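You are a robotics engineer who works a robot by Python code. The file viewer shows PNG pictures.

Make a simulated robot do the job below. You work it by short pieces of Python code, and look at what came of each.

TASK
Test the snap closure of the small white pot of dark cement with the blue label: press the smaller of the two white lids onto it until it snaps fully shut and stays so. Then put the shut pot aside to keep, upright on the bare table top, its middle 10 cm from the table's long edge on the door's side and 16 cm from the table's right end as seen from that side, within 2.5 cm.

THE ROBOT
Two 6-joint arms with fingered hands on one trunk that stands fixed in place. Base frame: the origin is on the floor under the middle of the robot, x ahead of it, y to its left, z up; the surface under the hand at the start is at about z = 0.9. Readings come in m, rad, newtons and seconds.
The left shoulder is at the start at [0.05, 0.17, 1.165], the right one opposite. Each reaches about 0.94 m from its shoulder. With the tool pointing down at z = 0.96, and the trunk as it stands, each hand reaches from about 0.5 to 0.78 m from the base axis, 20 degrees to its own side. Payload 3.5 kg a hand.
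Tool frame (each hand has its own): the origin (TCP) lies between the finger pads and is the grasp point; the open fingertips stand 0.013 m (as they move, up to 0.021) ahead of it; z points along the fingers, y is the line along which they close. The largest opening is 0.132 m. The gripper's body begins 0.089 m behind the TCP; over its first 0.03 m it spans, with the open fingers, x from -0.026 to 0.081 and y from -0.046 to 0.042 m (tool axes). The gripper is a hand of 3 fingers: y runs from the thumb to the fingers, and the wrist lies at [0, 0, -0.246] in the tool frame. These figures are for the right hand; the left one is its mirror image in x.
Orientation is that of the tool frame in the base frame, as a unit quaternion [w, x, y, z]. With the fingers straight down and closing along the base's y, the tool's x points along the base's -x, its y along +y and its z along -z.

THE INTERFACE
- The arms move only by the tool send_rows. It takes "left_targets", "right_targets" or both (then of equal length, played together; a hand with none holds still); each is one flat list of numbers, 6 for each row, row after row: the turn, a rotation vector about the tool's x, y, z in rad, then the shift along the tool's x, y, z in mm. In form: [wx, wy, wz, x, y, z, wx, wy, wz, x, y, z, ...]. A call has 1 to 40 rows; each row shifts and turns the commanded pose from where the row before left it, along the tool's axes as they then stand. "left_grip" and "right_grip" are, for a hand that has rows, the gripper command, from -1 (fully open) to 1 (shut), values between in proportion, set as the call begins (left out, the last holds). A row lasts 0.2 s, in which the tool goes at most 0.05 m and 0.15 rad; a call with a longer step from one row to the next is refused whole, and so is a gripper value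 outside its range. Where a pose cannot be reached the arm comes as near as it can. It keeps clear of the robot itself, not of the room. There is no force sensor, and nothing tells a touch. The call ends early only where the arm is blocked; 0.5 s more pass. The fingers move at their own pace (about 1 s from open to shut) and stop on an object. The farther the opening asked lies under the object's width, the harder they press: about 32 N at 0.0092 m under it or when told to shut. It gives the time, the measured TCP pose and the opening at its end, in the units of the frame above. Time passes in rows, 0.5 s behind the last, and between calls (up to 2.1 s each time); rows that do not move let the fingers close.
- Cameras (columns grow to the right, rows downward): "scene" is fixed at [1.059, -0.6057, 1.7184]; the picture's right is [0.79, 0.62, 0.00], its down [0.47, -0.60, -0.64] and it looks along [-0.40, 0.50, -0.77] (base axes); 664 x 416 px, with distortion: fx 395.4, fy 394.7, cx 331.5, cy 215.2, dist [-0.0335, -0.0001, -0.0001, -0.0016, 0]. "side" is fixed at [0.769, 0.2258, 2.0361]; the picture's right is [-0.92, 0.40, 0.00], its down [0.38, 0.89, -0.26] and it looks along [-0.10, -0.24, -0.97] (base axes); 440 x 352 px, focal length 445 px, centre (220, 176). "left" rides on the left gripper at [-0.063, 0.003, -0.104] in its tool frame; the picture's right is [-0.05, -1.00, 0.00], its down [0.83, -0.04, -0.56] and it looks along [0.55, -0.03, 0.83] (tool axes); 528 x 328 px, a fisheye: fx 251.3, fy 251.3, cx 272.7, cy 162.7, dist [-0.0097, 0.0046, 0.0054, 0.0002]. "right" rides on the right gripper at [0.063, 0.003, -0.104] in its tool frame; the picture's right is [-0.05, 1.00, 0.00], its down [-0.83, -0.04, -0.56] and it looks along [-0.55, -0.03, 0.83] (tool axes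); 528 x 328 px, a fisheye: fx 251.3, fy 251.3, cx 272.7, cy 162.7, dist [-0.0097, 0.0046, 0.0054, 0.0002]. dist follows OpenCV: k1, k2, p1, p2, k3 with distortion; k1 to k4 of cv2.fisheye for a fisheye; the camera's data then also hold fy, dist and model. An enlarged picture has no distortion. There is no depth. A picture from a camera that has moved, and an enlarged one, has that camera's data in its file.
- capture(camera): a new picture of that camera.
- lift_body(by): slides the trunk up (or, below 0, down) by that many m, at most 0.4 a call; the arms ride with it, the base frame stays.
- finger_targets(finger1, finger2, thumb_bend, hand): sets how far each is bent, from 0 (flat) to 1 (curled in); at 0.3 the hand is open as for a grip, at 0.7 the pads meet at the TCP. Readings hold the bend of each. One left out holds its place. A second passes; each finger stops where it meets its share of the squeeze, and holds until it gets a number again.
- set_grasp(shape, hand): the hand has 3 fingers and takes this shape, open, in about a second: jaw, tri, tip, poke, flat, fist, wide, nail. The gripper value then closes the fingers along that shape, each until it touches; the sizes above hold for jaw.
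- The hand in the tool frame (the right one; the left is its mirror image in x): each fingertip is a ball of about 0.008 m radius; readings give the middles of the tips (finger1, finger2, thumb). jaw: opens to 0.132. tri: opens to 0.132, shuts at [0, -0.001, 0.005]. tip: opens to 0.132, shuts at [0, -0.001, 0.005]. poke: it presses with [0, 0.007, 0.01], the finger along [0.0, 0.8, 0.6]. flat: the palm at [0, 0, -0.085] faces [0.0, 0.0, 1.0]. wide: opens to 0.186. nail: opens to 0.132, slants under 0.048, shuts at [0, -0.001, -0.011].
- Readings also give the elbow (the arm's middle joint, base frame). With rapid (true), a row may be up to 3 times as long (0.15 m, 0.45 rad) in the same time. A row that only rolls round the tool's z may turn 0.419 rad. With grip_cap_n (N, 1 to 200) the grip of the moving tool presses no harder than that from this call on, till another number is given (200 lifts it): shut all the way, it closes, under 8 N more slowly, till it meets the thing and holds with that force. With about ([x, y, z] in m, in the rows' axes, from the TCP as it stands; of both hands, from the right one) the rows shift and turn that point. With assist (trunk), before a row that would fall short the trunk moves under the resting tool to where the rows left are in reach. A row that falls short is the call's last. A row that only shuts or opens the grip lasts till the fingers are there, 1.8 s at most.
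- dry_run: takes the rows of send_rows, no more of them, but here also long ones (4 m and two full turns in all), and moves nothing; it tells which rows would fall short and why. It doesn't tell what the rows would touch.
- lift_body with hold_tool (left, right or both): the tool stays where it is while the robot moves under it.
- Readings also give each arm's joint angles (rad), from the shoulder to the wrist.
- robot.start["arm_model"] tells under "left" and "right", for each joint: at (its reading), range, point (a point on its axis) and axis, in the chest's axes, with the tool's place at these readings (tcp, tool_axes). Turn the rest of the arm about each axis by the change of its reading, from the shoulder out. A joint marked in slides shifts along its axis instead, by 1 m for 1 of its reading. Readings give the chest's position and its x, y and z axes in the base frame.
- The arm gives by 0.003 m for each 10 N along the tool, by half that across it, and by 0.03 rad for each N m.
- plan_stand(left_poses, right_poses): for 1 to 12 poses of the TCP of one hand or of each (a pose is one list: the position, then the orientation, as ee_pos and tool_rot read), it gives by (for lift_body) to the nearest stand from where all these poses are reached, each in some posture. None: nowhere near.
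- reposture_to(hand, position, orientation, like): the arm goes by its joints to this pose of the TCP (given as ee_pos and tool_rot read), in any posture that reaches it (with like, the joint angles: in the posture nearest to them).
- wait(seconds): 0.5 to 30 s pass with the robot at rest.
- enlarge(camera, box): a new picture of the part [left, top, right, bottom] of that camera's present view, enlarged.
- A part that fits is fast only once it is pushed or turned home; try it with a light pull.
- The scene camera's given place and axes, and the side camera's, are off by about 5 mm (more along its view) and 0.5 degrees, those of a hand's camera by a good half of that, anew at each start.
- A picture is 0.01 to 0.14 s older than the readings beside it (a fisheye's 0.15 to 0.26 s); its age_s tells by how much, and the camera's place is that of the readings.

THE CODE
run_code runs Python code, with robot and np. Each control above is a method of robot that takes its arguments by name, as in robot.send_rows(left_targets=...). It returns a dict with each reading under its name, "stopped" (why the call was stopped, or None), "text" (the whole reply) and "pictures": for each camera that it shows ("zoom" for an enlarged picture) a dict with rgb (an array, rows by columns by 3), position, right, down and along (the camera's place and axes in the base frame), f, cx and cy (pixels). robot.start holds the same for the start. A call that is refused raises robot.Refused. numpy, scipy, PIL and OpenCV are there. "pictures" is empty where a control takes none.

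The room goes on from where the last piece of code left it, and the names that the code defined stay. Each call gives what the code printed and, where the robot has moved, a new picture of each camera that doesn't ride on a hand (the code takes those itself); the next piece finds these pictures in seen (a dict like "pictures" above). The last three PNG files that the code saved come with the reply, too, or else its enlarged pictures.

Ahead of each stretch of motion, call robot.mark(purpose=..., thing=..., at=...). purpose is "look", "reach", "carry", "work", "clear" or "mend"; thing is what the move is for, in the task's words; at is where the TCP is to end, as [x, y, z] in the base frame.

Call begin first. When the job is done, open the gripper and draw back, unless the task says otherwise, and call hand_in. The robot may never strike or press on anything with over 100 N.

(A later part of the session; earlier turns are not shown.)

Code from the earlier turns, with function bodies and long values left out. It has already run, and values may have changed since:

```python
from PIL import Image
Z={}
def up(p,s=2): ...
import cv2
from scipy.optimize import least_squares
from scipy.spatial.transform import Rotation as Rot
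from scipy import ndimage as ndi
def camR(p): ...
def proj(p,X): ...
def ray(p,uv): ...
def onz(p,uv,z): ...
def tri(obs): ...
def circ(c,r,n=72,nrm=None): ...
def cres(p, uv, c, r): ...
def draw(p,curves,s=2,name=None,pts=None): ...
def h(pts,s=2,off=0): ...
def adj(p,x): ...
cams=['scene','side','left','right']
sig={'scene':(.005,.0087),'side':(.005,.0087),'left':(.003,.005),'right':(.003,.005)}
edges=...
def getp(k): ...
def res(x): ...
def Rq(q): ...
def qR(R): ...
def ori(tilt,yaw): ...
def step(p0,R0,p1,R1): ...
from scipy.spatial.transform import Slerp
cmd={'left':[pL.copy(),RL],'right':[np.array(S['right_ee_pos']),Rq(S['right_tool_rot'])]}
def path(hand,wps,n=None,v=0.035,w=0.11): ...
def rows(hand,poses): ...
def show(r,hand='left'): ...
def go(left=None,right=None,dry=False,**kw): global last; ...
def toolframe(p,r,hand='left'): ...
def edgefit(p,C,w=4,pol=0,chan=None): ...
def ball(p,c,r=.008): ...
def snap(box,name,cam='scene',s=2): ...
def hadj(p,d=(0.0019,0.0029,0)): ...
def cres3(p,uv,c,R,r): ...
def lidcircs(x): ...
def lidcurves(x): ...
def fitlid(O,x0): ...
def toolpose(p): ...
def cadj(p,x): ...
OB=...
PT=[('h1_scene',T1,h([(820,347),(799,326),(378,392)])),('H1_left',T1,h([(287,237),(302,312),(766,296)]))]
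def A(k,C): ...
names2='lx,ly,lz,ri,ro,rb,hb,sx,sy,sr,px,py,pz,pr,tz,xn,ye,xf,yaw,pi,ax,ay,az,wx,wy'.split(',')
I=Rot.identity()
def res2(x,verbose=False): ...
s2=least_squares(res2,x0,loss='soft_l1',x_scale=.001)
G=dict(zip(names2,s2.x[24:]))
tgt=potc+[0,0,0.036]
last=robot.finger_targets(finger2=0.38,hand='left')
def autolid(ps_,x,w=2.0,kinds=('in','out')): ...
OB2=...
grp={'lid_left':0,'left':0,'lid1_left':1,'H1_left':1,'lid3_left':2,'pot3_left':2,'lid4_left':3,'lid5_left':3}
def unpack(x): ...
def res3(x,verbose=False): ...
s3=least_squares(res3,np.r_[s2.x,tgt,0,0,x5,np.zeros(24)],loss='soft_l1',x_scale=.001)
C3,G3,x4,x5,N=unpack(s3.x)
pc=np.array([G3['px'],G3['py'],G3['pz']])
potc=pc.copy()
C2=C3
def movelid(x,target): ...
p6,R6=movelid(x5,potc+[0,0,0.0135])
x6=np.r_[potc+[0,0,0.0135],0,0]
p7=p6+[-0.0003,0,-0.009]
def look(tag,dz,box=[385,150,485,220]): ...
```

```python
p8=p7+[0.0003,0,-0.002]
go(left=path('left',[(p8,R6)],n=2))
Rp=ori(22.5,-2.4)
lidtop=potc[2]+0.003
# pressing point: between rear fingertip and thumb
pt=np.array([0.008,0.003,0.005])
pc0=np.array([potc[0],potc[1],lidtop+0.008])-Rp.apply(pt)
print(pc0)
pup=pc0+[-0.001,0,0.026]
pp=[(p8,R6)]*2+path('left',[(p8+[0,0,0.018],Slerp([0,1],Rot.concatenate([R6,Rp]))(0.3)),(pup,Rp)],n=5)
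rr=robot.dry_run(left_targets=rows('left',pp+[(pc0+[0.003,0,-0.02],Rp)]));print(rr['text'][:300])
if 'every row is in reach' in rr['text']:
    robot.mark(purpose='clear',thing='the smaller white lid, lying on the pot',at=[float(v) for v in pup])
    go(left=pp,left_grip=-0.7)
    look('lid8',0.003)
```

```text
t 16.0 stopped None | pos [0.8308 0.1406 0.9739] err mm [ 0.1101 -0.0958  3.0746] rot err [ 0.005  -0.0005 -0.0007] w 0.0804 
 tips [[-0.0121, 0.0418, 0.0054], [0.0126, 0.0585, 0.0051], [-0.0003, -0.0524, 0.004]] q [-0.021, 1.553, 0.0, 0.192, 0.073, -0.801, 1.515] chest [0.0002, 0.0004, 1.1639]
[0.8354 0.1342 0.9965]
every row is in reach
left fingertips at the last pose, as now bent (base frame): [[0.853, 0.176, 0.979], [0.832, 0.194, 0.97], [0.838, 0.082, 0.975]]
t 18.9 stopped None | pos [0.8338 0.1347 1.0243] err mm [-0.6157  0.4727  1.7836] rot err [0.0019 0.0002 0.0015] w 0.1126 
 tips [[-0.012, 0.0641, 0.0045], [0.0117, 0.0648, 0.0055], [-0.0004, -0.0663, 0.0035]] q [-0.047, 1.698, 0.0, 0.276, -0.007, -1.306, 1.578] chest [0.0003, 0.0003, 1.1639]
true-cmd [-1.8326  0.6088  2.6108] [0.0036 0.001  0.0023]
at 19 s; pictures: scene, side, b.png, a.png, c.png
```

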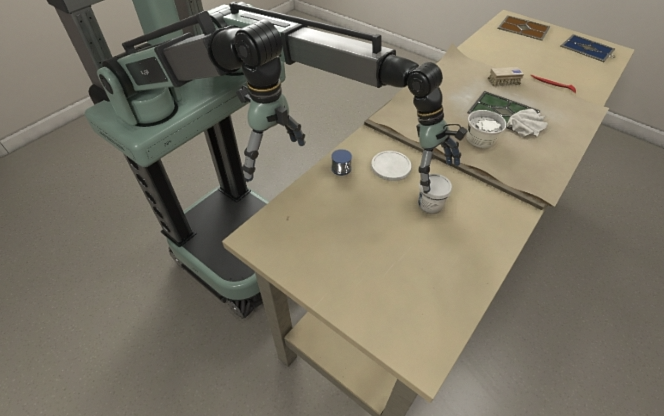

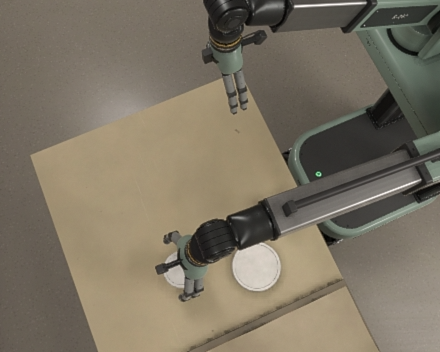

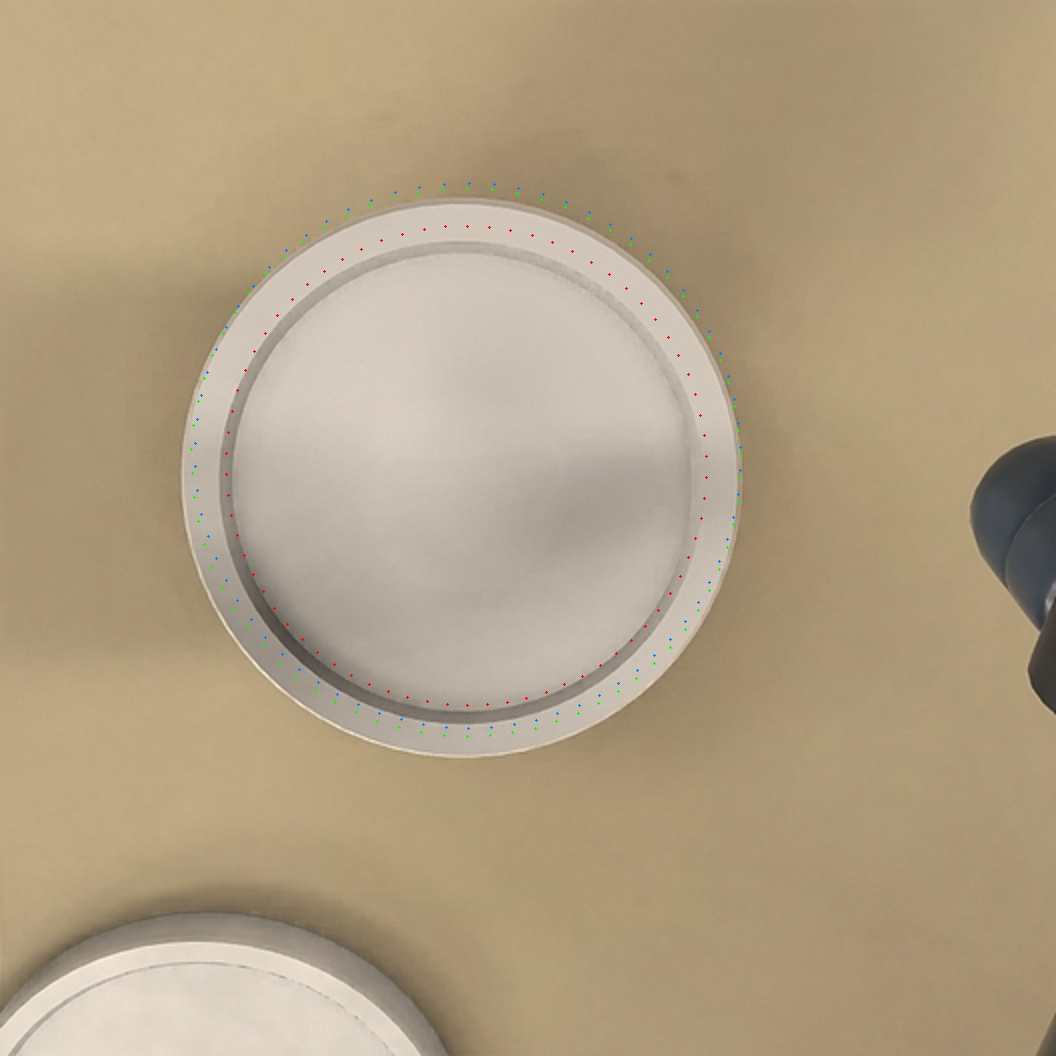

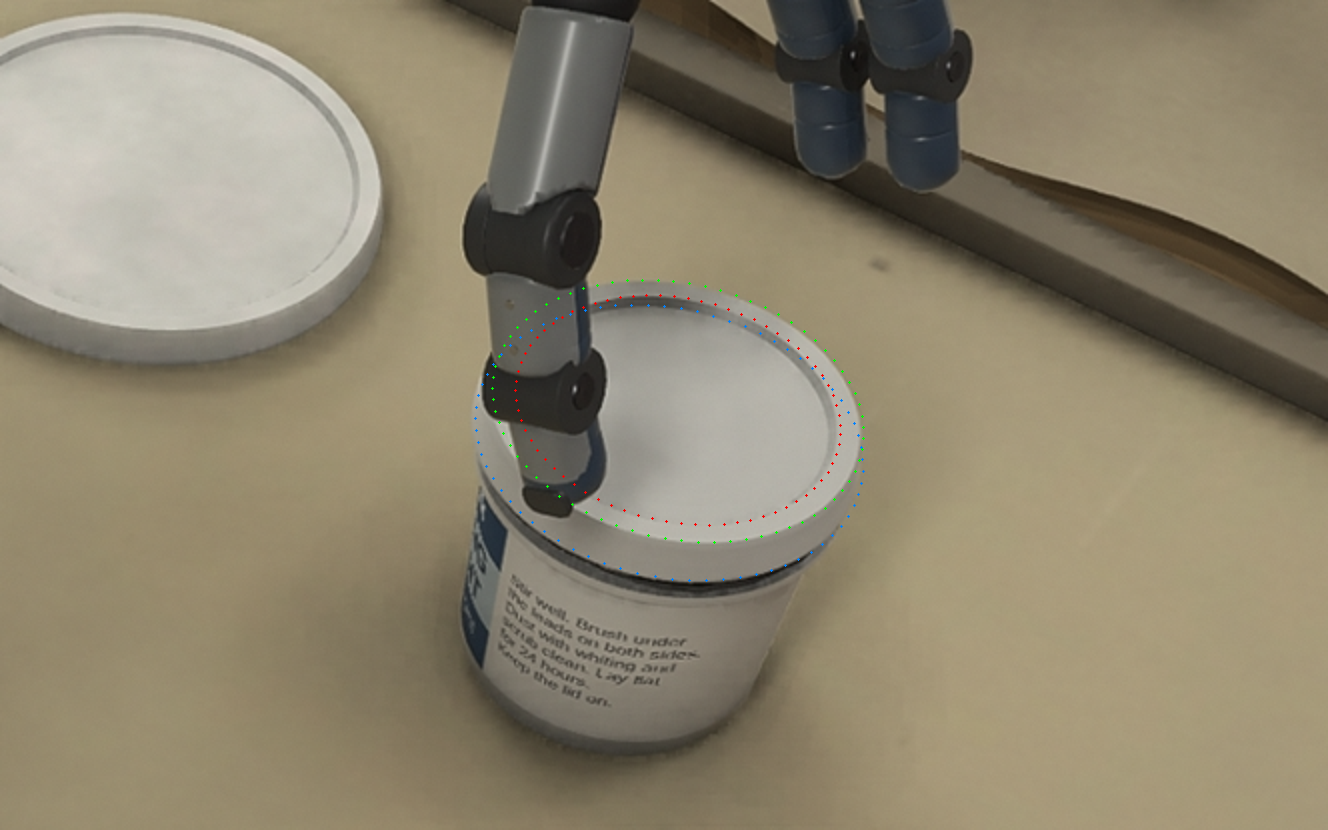

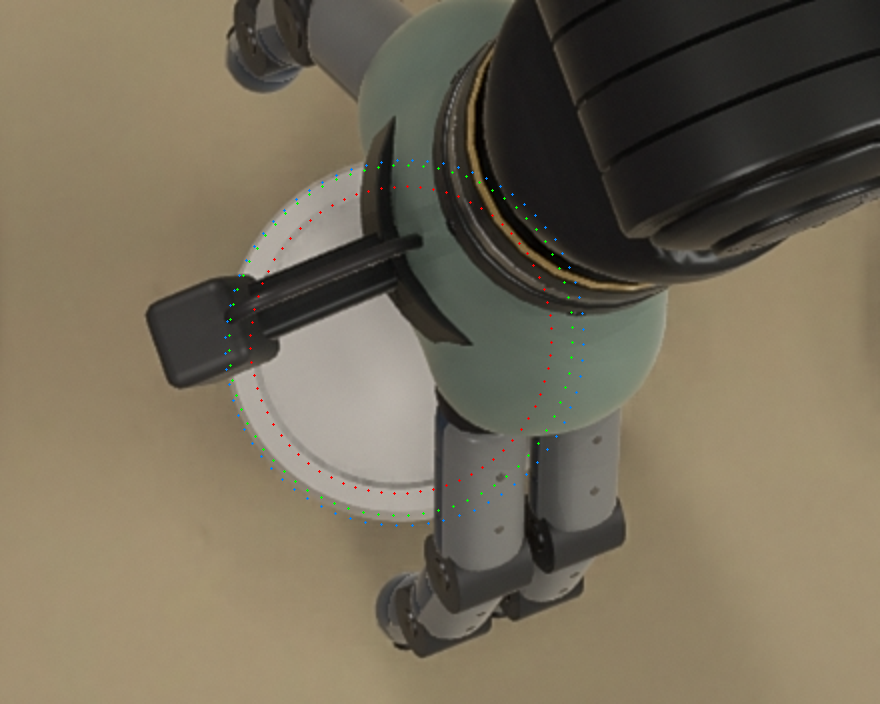

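```python
ptouch=np.array([pc0[0]+0.001,pc0[1],0.995])
pdir=np.array([0.08,0,-1.0])
robot.mark(purpose='work',thing='press the smaller white lid shut on the pot',at=[float(v) for v in ptouch+pdir*0.010])
pp=[(pup+(ptouch-pup)*f,Rp) for f in [0.03,0.12,0.25,0.42,0.6,0.78,0.9,1.0]]+[(ptouch+pdir*d,Rp) for d in [.0025,.005,.0075,.010,.010]]
go(left=pp,left_grip=1,grip_cap_n=200)
look('lid9',0.003)
```

```text
t 25.8 stopped None | pos [0.8374 0.1342 0.9948] err mm [ 0.1843 -0.0273  9.8   ] rot err [ 0.0038 -0.0022  0.0019] w 0.0003 
 tips [[-0.0117, -0.0007, 0.002], [0.0122, -0.0036, 0.0004], [0.0002, 0.0014, 0.0005]] q [-0.045, 1.653, 0.0, 0.276, -0.005, -1.258, 1.576] chest [-0.0008, -0.0004, 1.1638]
true-cmd [-2.5583  2.0076  9.5548] [ 0.0027 -0.0029  0.0023]
at 26 s; pictures: scene, side, b.png, a.png, c.png
```

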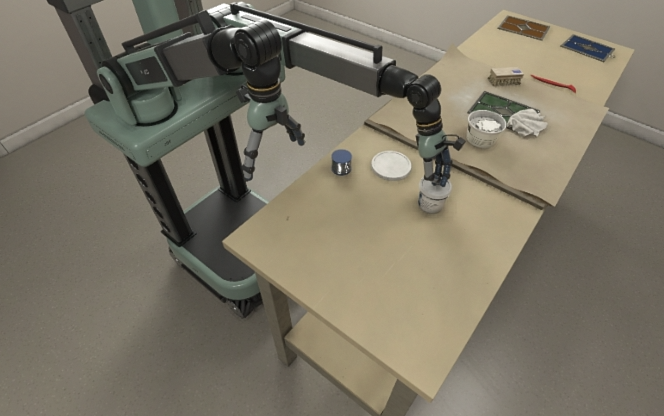

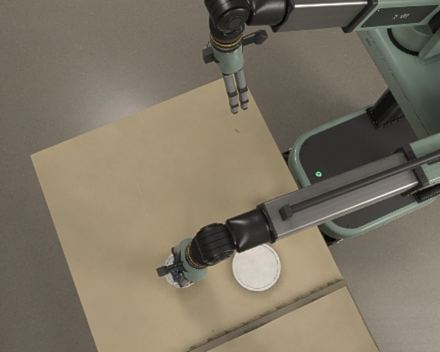

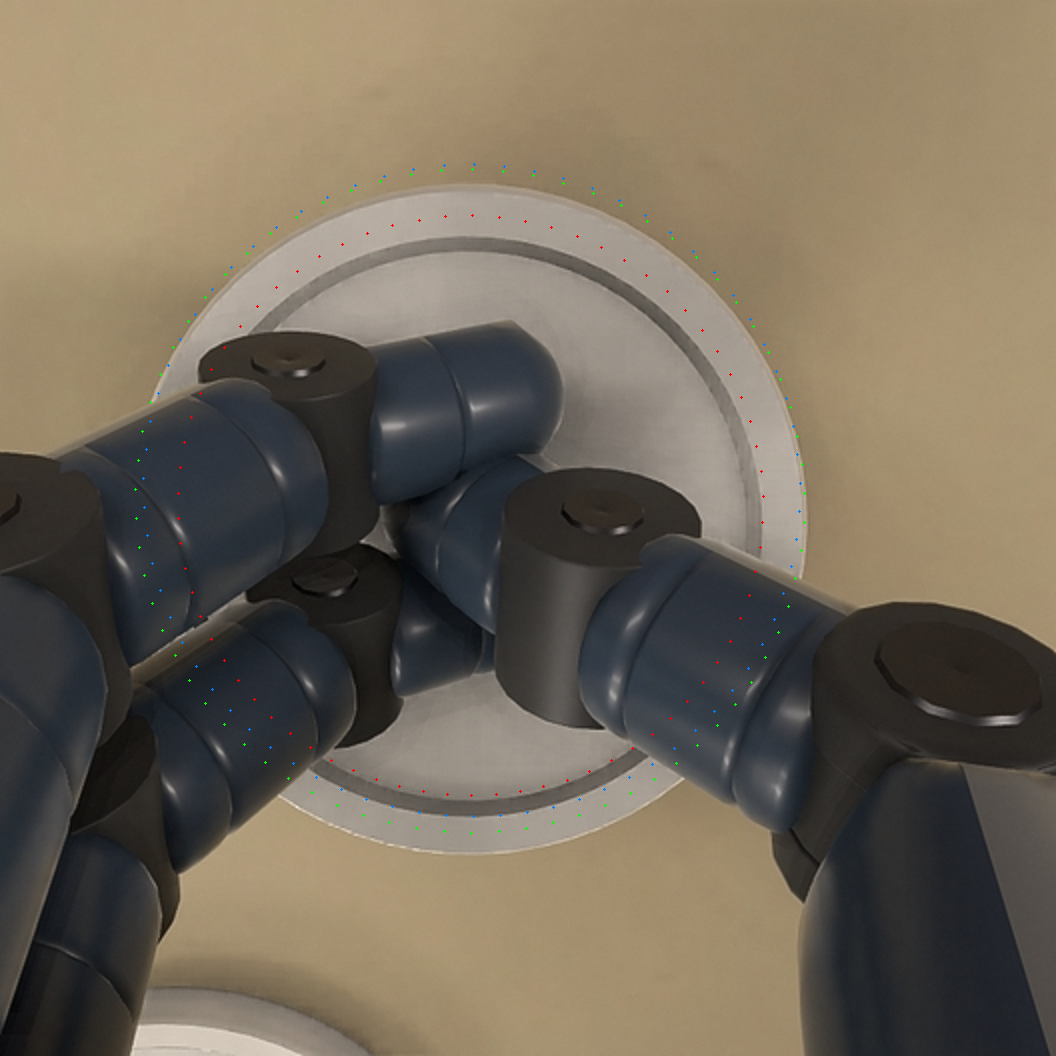

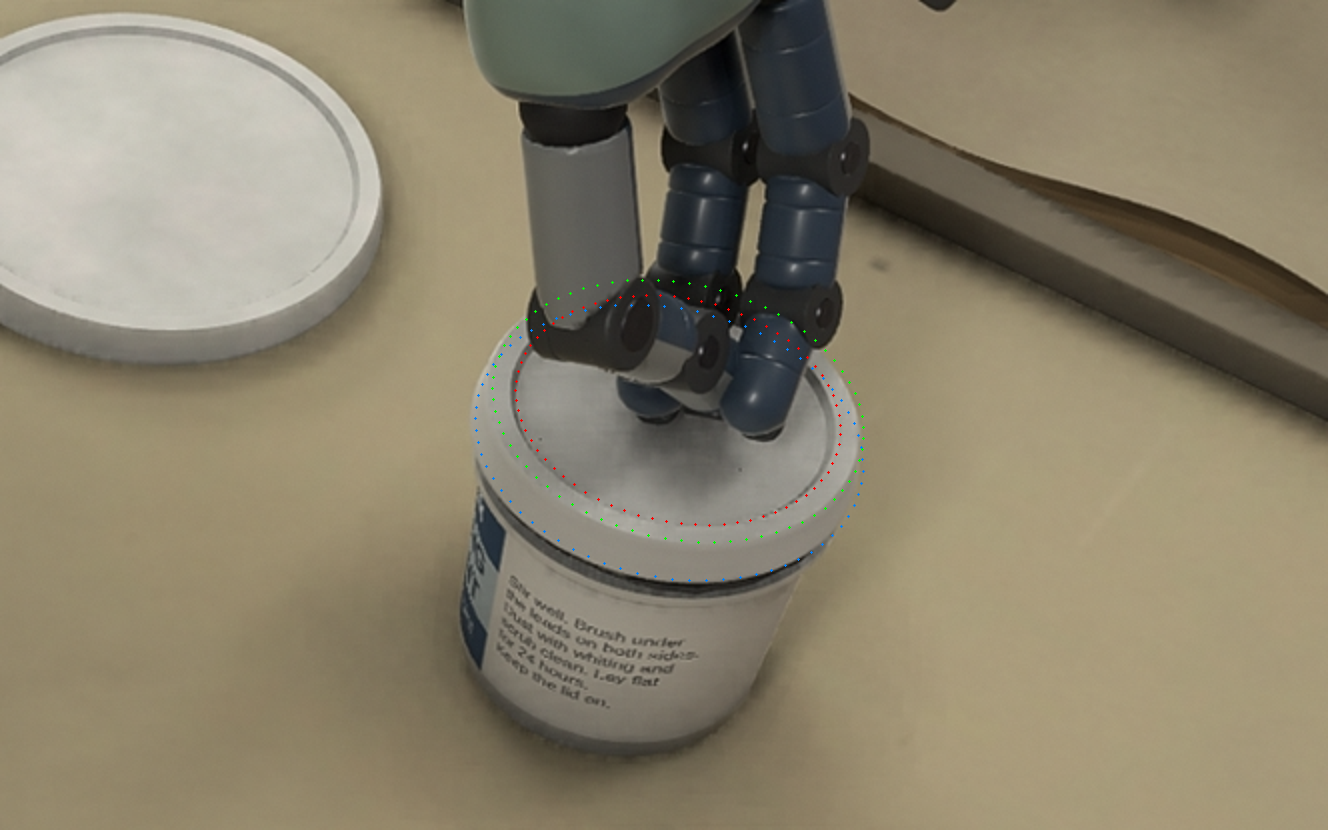

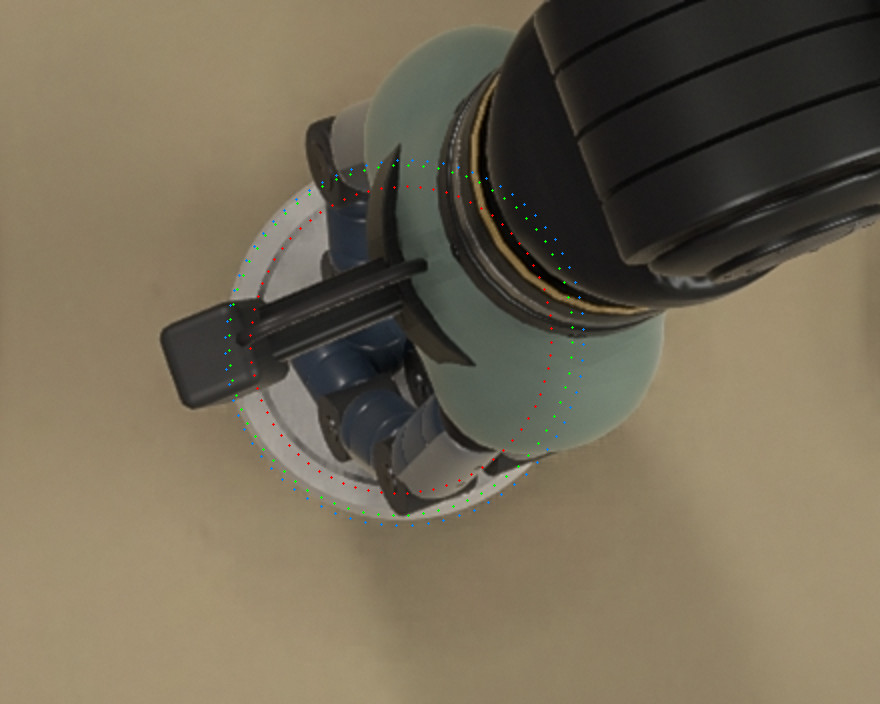

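```python
pp=[(ptouch+pdir*d,Rp) for d in [.012,.014,.016,.016]]
go(left=pp)
look('lid10',0.003)
def strip(tags,name='c.png'):
    ims=[np.array(Image.fromarray(Z[t+'_scene']['rgb'][225:320,220:445]).resize((225*5,95*5),Image.BICUBIC)) for t in tags]
    Image.fromarray(np.vstack(ims)).save(name)
strip(['lid8','lid9','lid10'])
```

```text
t 26.8 stopped None | pos [0.8366 0.1364 0.9917] err mm [-1.0957  2.1727 12.7   ] rot err [ 0.0019 -0.0021  0.0015] w 0.0003 
 tips [[-0.0117, -0.0007, 0.002], [0.0119, -0.0082, -0.0035], [0.0005, 0.0025, -0.0011]] q [-0.045, 1.649, 0.0, 0.276, -0.003, -1.255, 1.576] chest [-0.0014, 0.0007, 1.1635]
true-cmd [-1.3071  1.9196 13.5669] [ 0.001  -0.0024  0.0013]
at 27 s; pictures: scene, side, b.png, a.png, c.png
```

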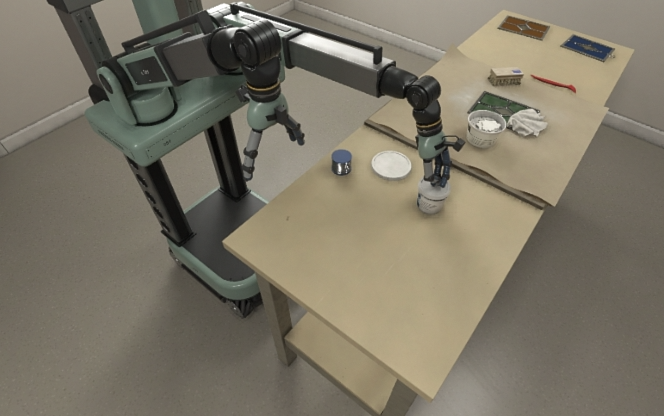

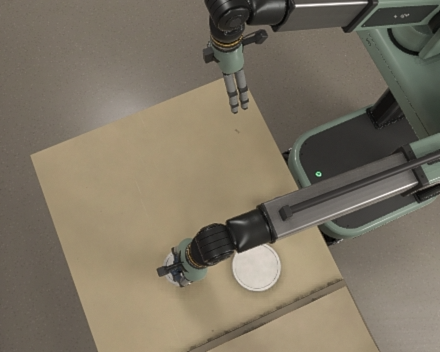

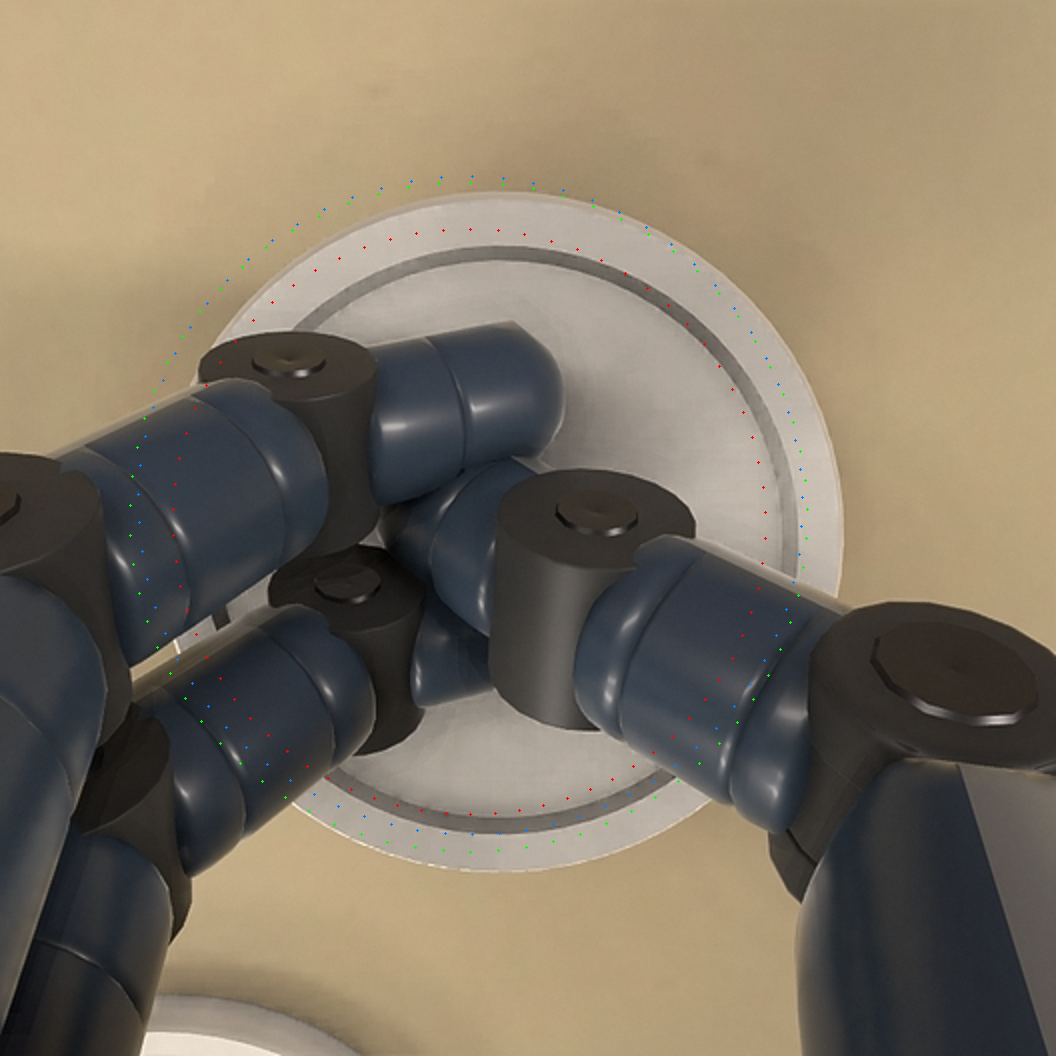

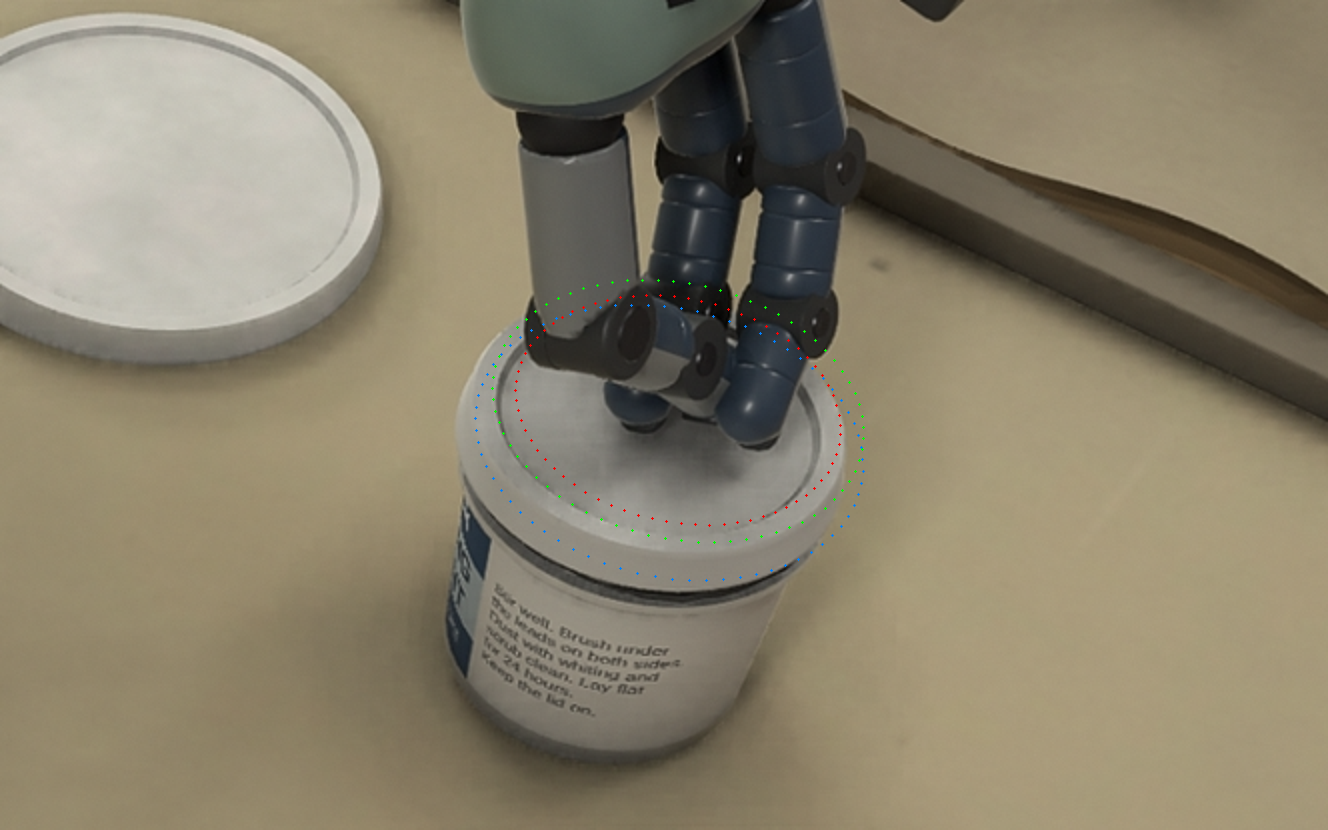

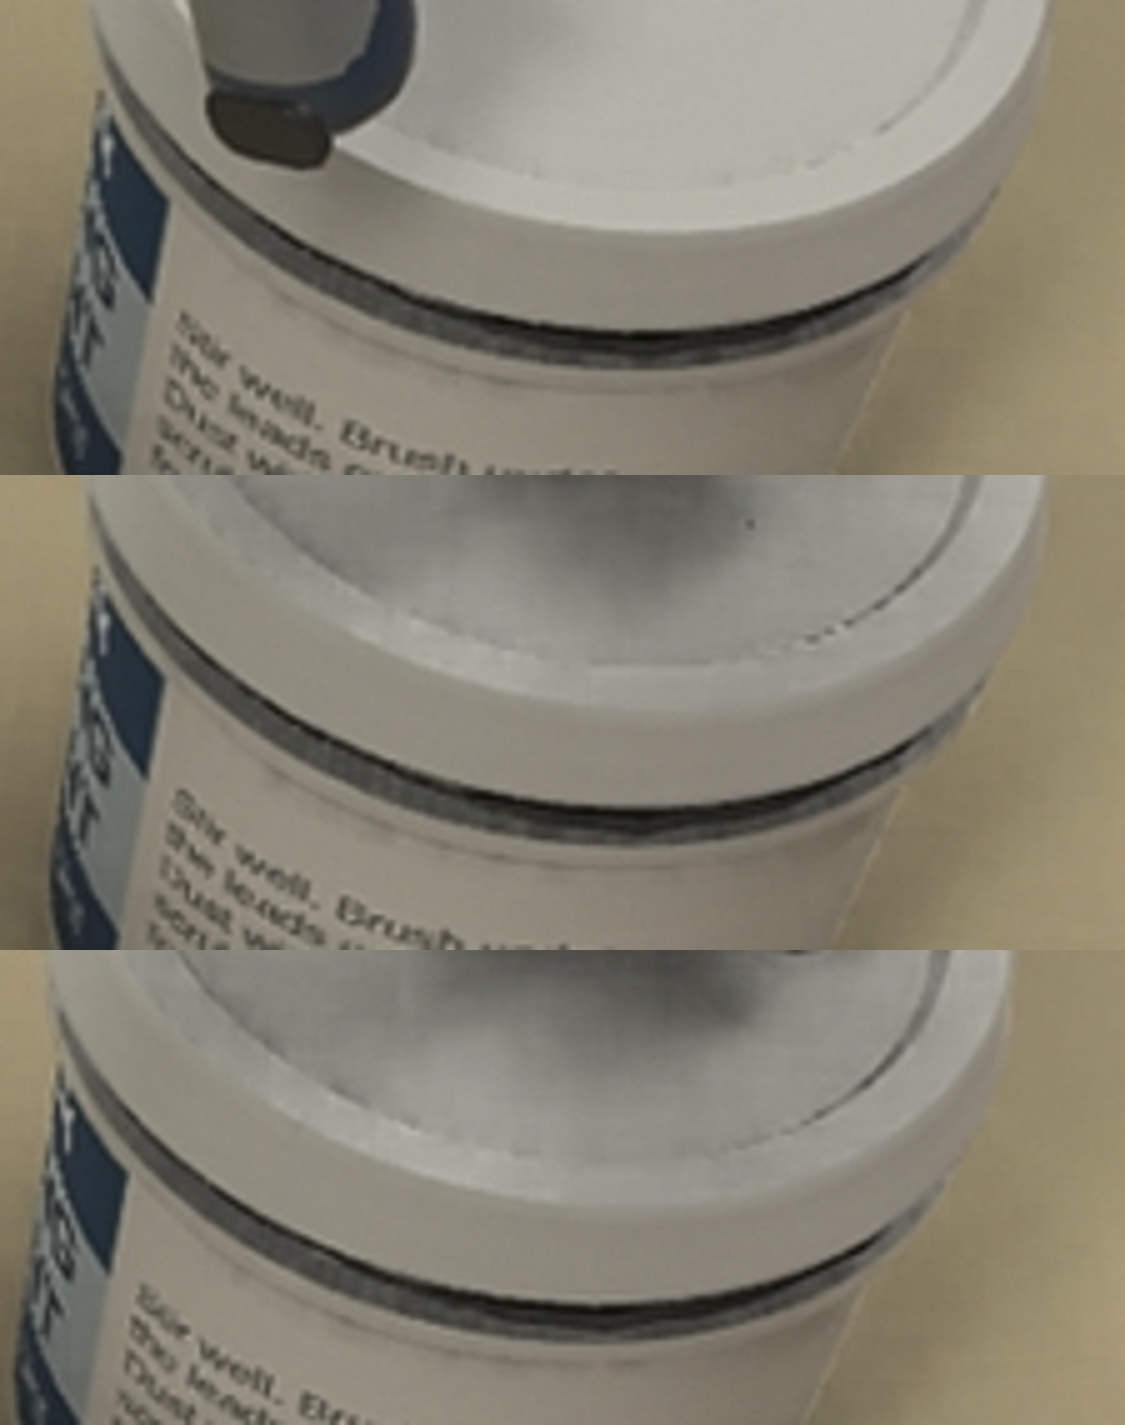

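```python
Z['sp_scene']=snap([295,130,395,193],'a.png')
Z['sp_side']=snap([245,181,317,239],'b.png','side')
p=A('pot_scene',C2)
cur=[circ(potc-[0,0,d],r) for d,r in [(0.011,0.0415),(0.014,0.0415)]]+[circ([potc[0],potc[1],G['tz']],0.033)]
draw(p,cur,name='c.png');
```

```text
at 27 s; pictures: a.png, b.png, c.png
```

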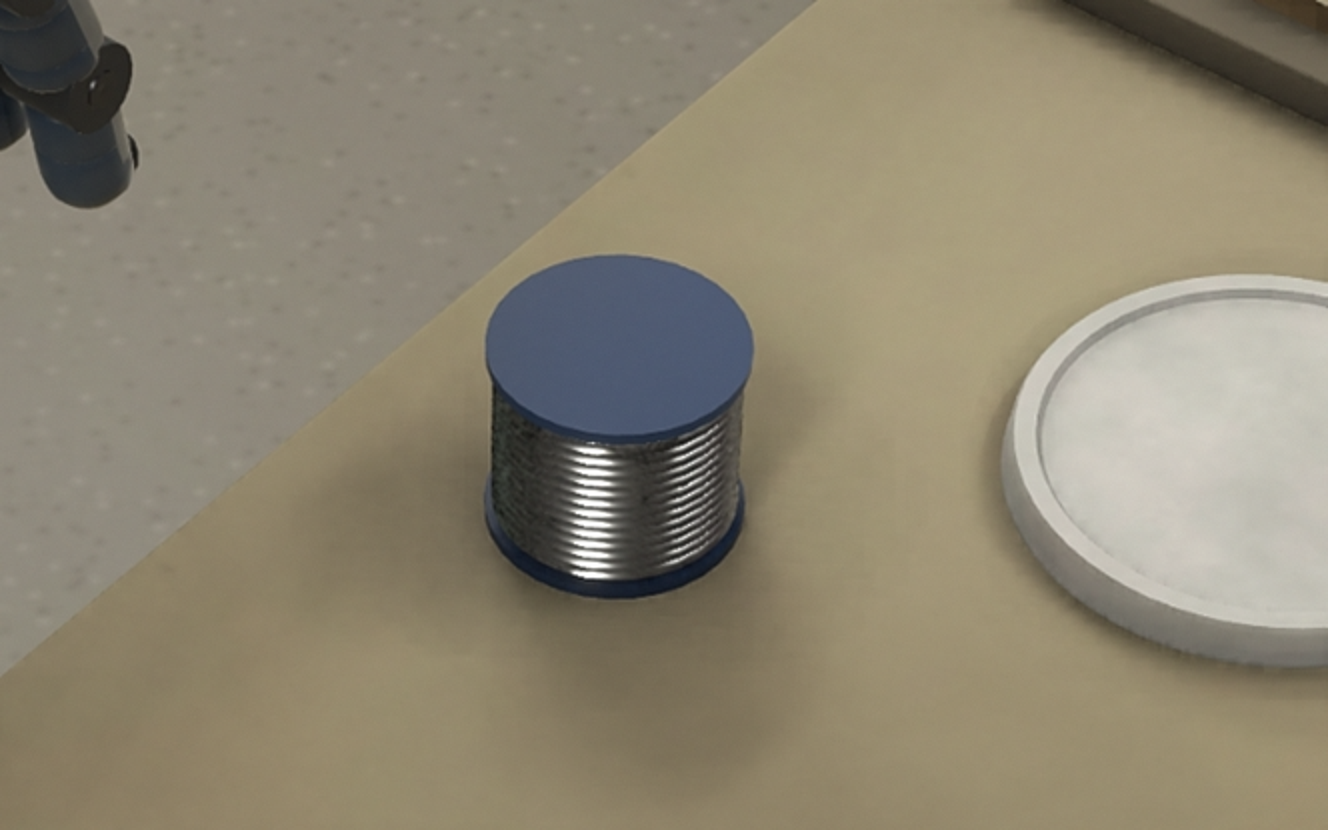

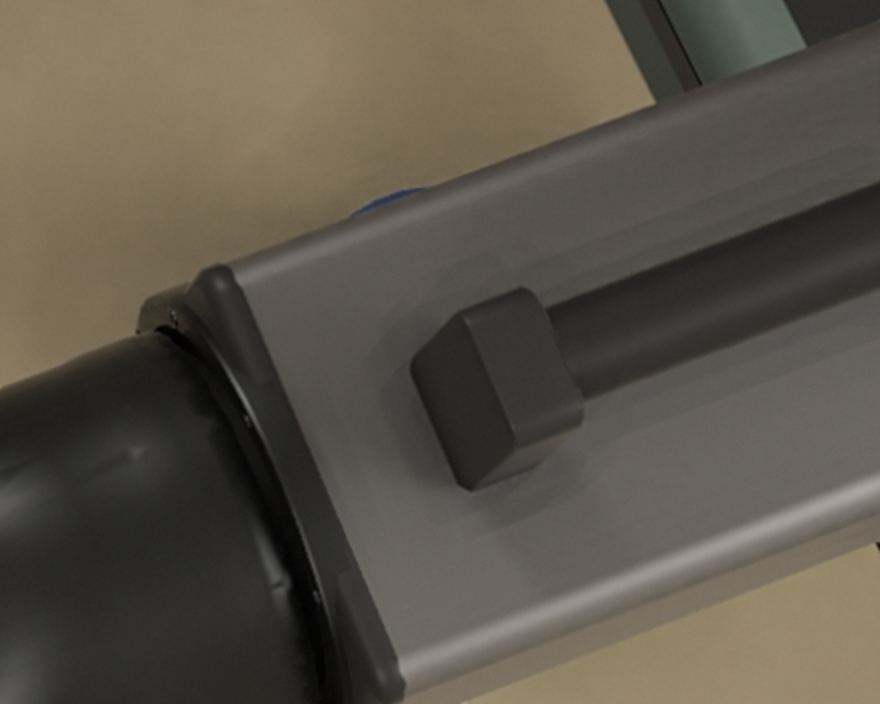

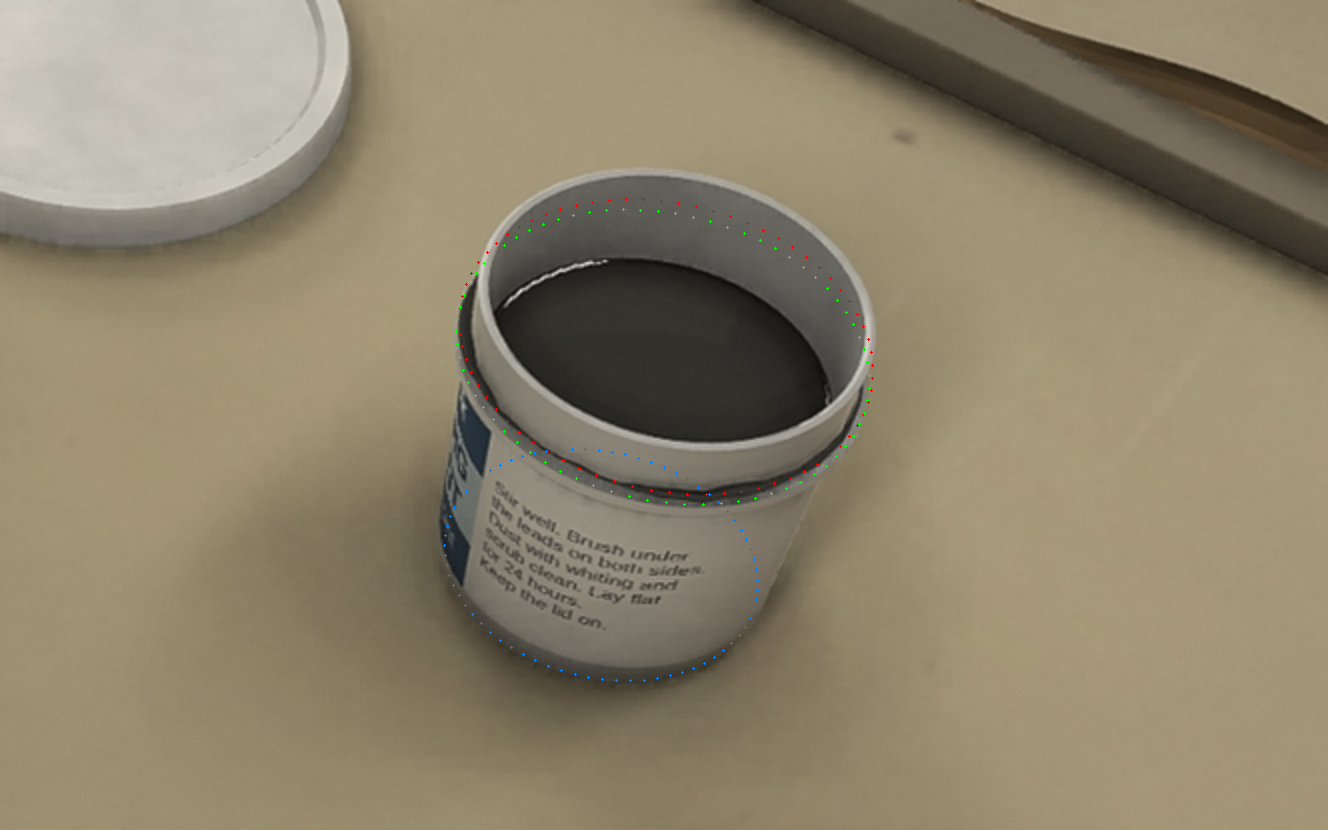

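```python
p=A('sp_scene',C2)
def f(x):
    return np.r_[cres3(p,h([(485,346),(754,346),(620,254),(620,435)]),np.array([x[0],x[1],x[2]]),I,x[3]),cres3(p,h([(484,510),(746,510),(615,598)]),np.array([x[0],x[1],G['tz']]),I,x[3])]*1000
s=least_squares(f,[.546,.097,.95,.03],x_scale=.001);print(s.x,f(s.x),'lid top - spool top',G['lz']-s.x[2],'spool h',s.x[2]-G['tz'])
# vertical profiles through the front of the pot, registered on the label text
def reg(a,b,box):
    ga=cv2.cvtColor(a,cv2.COLOR_RGB2GRAY).astype(np.float32);gb=cv2.cvtColor(b,cv2.COLOR_RGB2GRAY).astype(np.float32)
    x0,y0,x1,y1=box;T=ga[y0:y1,x0:x1];m=cv2.matchTemplate(gb[y0-15:y1+15,x0-15:x1+15],T,cv2.TM_CCOEFF_NORMED)
    m=cv2.resize(m,None,fx=10,fy=10,interpolation=cv2.INTER_CUBIC);j,i=np.unravel_index(m.argmax(),m.shape);return (i+.5)/10-.5-15,(j+.5)/10-.5-15
import matplotlib; matplotlib.use('Agg'); import matplotlib.pyplot as plt
def profs(tags):
    plt.figure(figsize=(11,6))
    for t in tags:
        b=Z[t+'_scene']['rgb'];dx,dy=reg(Z['lid8_scene']['rgb'],b,(250,305,355,358));print(t,dx,dy)
        yy=np.arange(255,310,.25);g=b.astype(float).mean(2)
        pr=np.mean([ndi.map_coordinates(g,[yy+dy,0*yy+x+dx],order=3) for x in range(342,362)],0);plt.plot(yy,pr,label=t)
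    plt.legend();plt.grid();plt.savefig('a.png');plt.close()
profs(['lid7','lid8','lid9','lid10'])
print(proj(A('lid8_scene',C2),[potc+[0.01,-0.04,0],potc+[0.01,-0.04,-0.001]]))
```

```text
[0.5457 0.0982 0.9493 0.0302] [ 0.0778  0.115  -0.0072 -0.005  -0.0737 -0.1107 -0.0003] lid top - spool top 0.003951336777388903 spool h 0.0498079879341482
Traceback (most recent call last):
  File "code25", line 11, in <module>
    import matplotlib; matplotlib.use('Agg'); import matplotlib.pyplot as plt
    ^^^^^^^^^^^^^^^^^
ModuleNotFoundError: No module named 'matplotlib'
at 27 s; pictures: none, as the robot has not moved
```

```python
def profs(tags,ref='lid8'):
    im=np.full((600,1100,3),255,np.uint8);cols=[(255,0,0),(0,160,0),(0,0,255),(0,0,0),(255,0,255)]
    for n,t in enumerate(tags):
        b=Z[t+'_scene']['rgb'];dx,dy=reg(Z[ref+'_scene']['rgb'],b,(250,305,355,358))
        yy=np.arange(255,310,.1);g=b.astype(float).mean(2)
        pr=np.mean([ndi.map_coordinates(g,[yy+dy,0*yy+x+dx],order=3) for x in range(342,358)],0)
        d=np.gradient(pr);i=d.argmin();print(t,round(dx,2),round(dy,2),'skirt edge',round(yy[i],2))
        cv2.polylines(im,[np.c_[(yy-255)*20,600-pr*3].astype(np.int32)],False,cols[n%5],1)
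    Image.fromarray(im).save('a.png')
profs(['lid7','lid8','lid9','lid10'])
print(np.diff(proj(A('lid8_scene',C2),[potc+[0.01,-0.04,0],potc+[0.01,-0.04,-0.001]]),axis=0))
for t in ['lid6','lid7']: print(t,toolpose(Z[t+'_left'])[0])
# lid at rest on the pot: scene + side + hand
O=[(A('lid8_scene',C2),'in',h([(660,296),(838,430),(710,525)])),(A('lid8_scene',C2),'out',h([(660,282),(860,432),(710,543)])),(A('lid8_scene',C2),'bot',h([(700,582),(473,410)])),
   (A('lid8_side',C2),'in',h([(400,492),(255,360)])),(A('lid8_side',C2),'out',h([(400,514),(232,360)]))]
x8=fitlid(O,[*(potc+[0,0,.003]),0,0]);print(x8[:3]-potc)
```

```text
lid7 0.25 0.05 skirt edge 290.0
lid8 -0.05 0.05 skirt edge 290.5
lid9 -0.85 0.35 skirt edge 290.7
lid10 -8.15 4.55 skirt edge 290.8
[[-0.4505  1.551 ]]
lid6 [0.8312 0.1405 0.9839]
lid7 [0.8299 0.1415 0.9747]
[ 0.8294  0.1375  0.9799  0.0107 -0.0134] tilt deg [ 0.613  -0.7656] [-0.5 -0.4  0.3  0.4  0.4 -0.  -0.4  0.  -0.1  0.4  0.1 -0.4]
[-0.0007  0.0001  0.0021]
at 27 s; pictures: a.png
```

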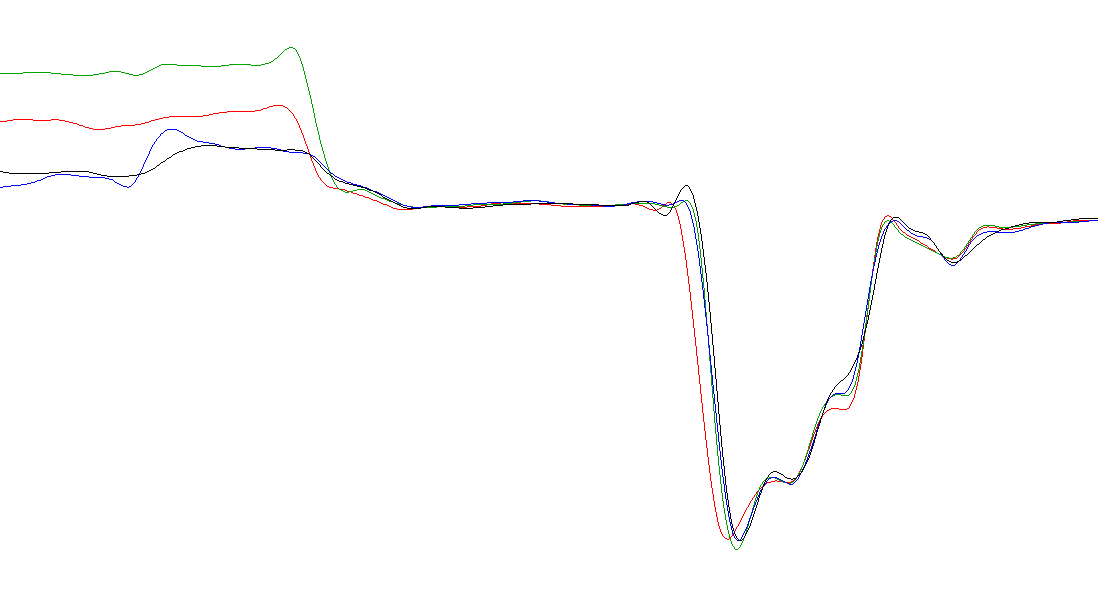

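```python
pb=ptouch+pdir*0.016
pp=[(pb+np.array([0,0.5*d,-d]),Rp) for d in [.002,.004,.0055,.0055]]
go(left=pp)
look('lid11',0.003)
profs(['lid8','lid10','lid11'])
strip(['lid8','lid10','lid11'],'b.png')
draw(A('lid11_scene',C2),[],name='c.png');
```

```text
t 27.7 stopped None | pos [0.8368 0.1369 0.9913] err mm [-0.8957 -0.0773 17.8   ] rot err [-0.0017 -0.006  -0.0013] w 0.0003 
 tips [[-0.0117, -0.0007, 0.002], [0.0119, -0.0082, -0.0035], [0.0004, 0.0033, -0.0009]] q [-0.042, 1.646, 0.0, 0.276, 0.002, -1.25, 1.571] chest [-0.002, -0.0014, 1.164]
true-cmd [-0.4137 -0.8795 17.2941] [-0.0005 -0.0065 -0.0008]
lid8 -0.05 0.05 skirt edge 290.5
lid10 -8.15 4.55 skirt edge 290.8
lid11 -8.05 4.35 skirt edge 290.9
at 28 s; pictures: scene, side, a.png, b.png, c.png
```

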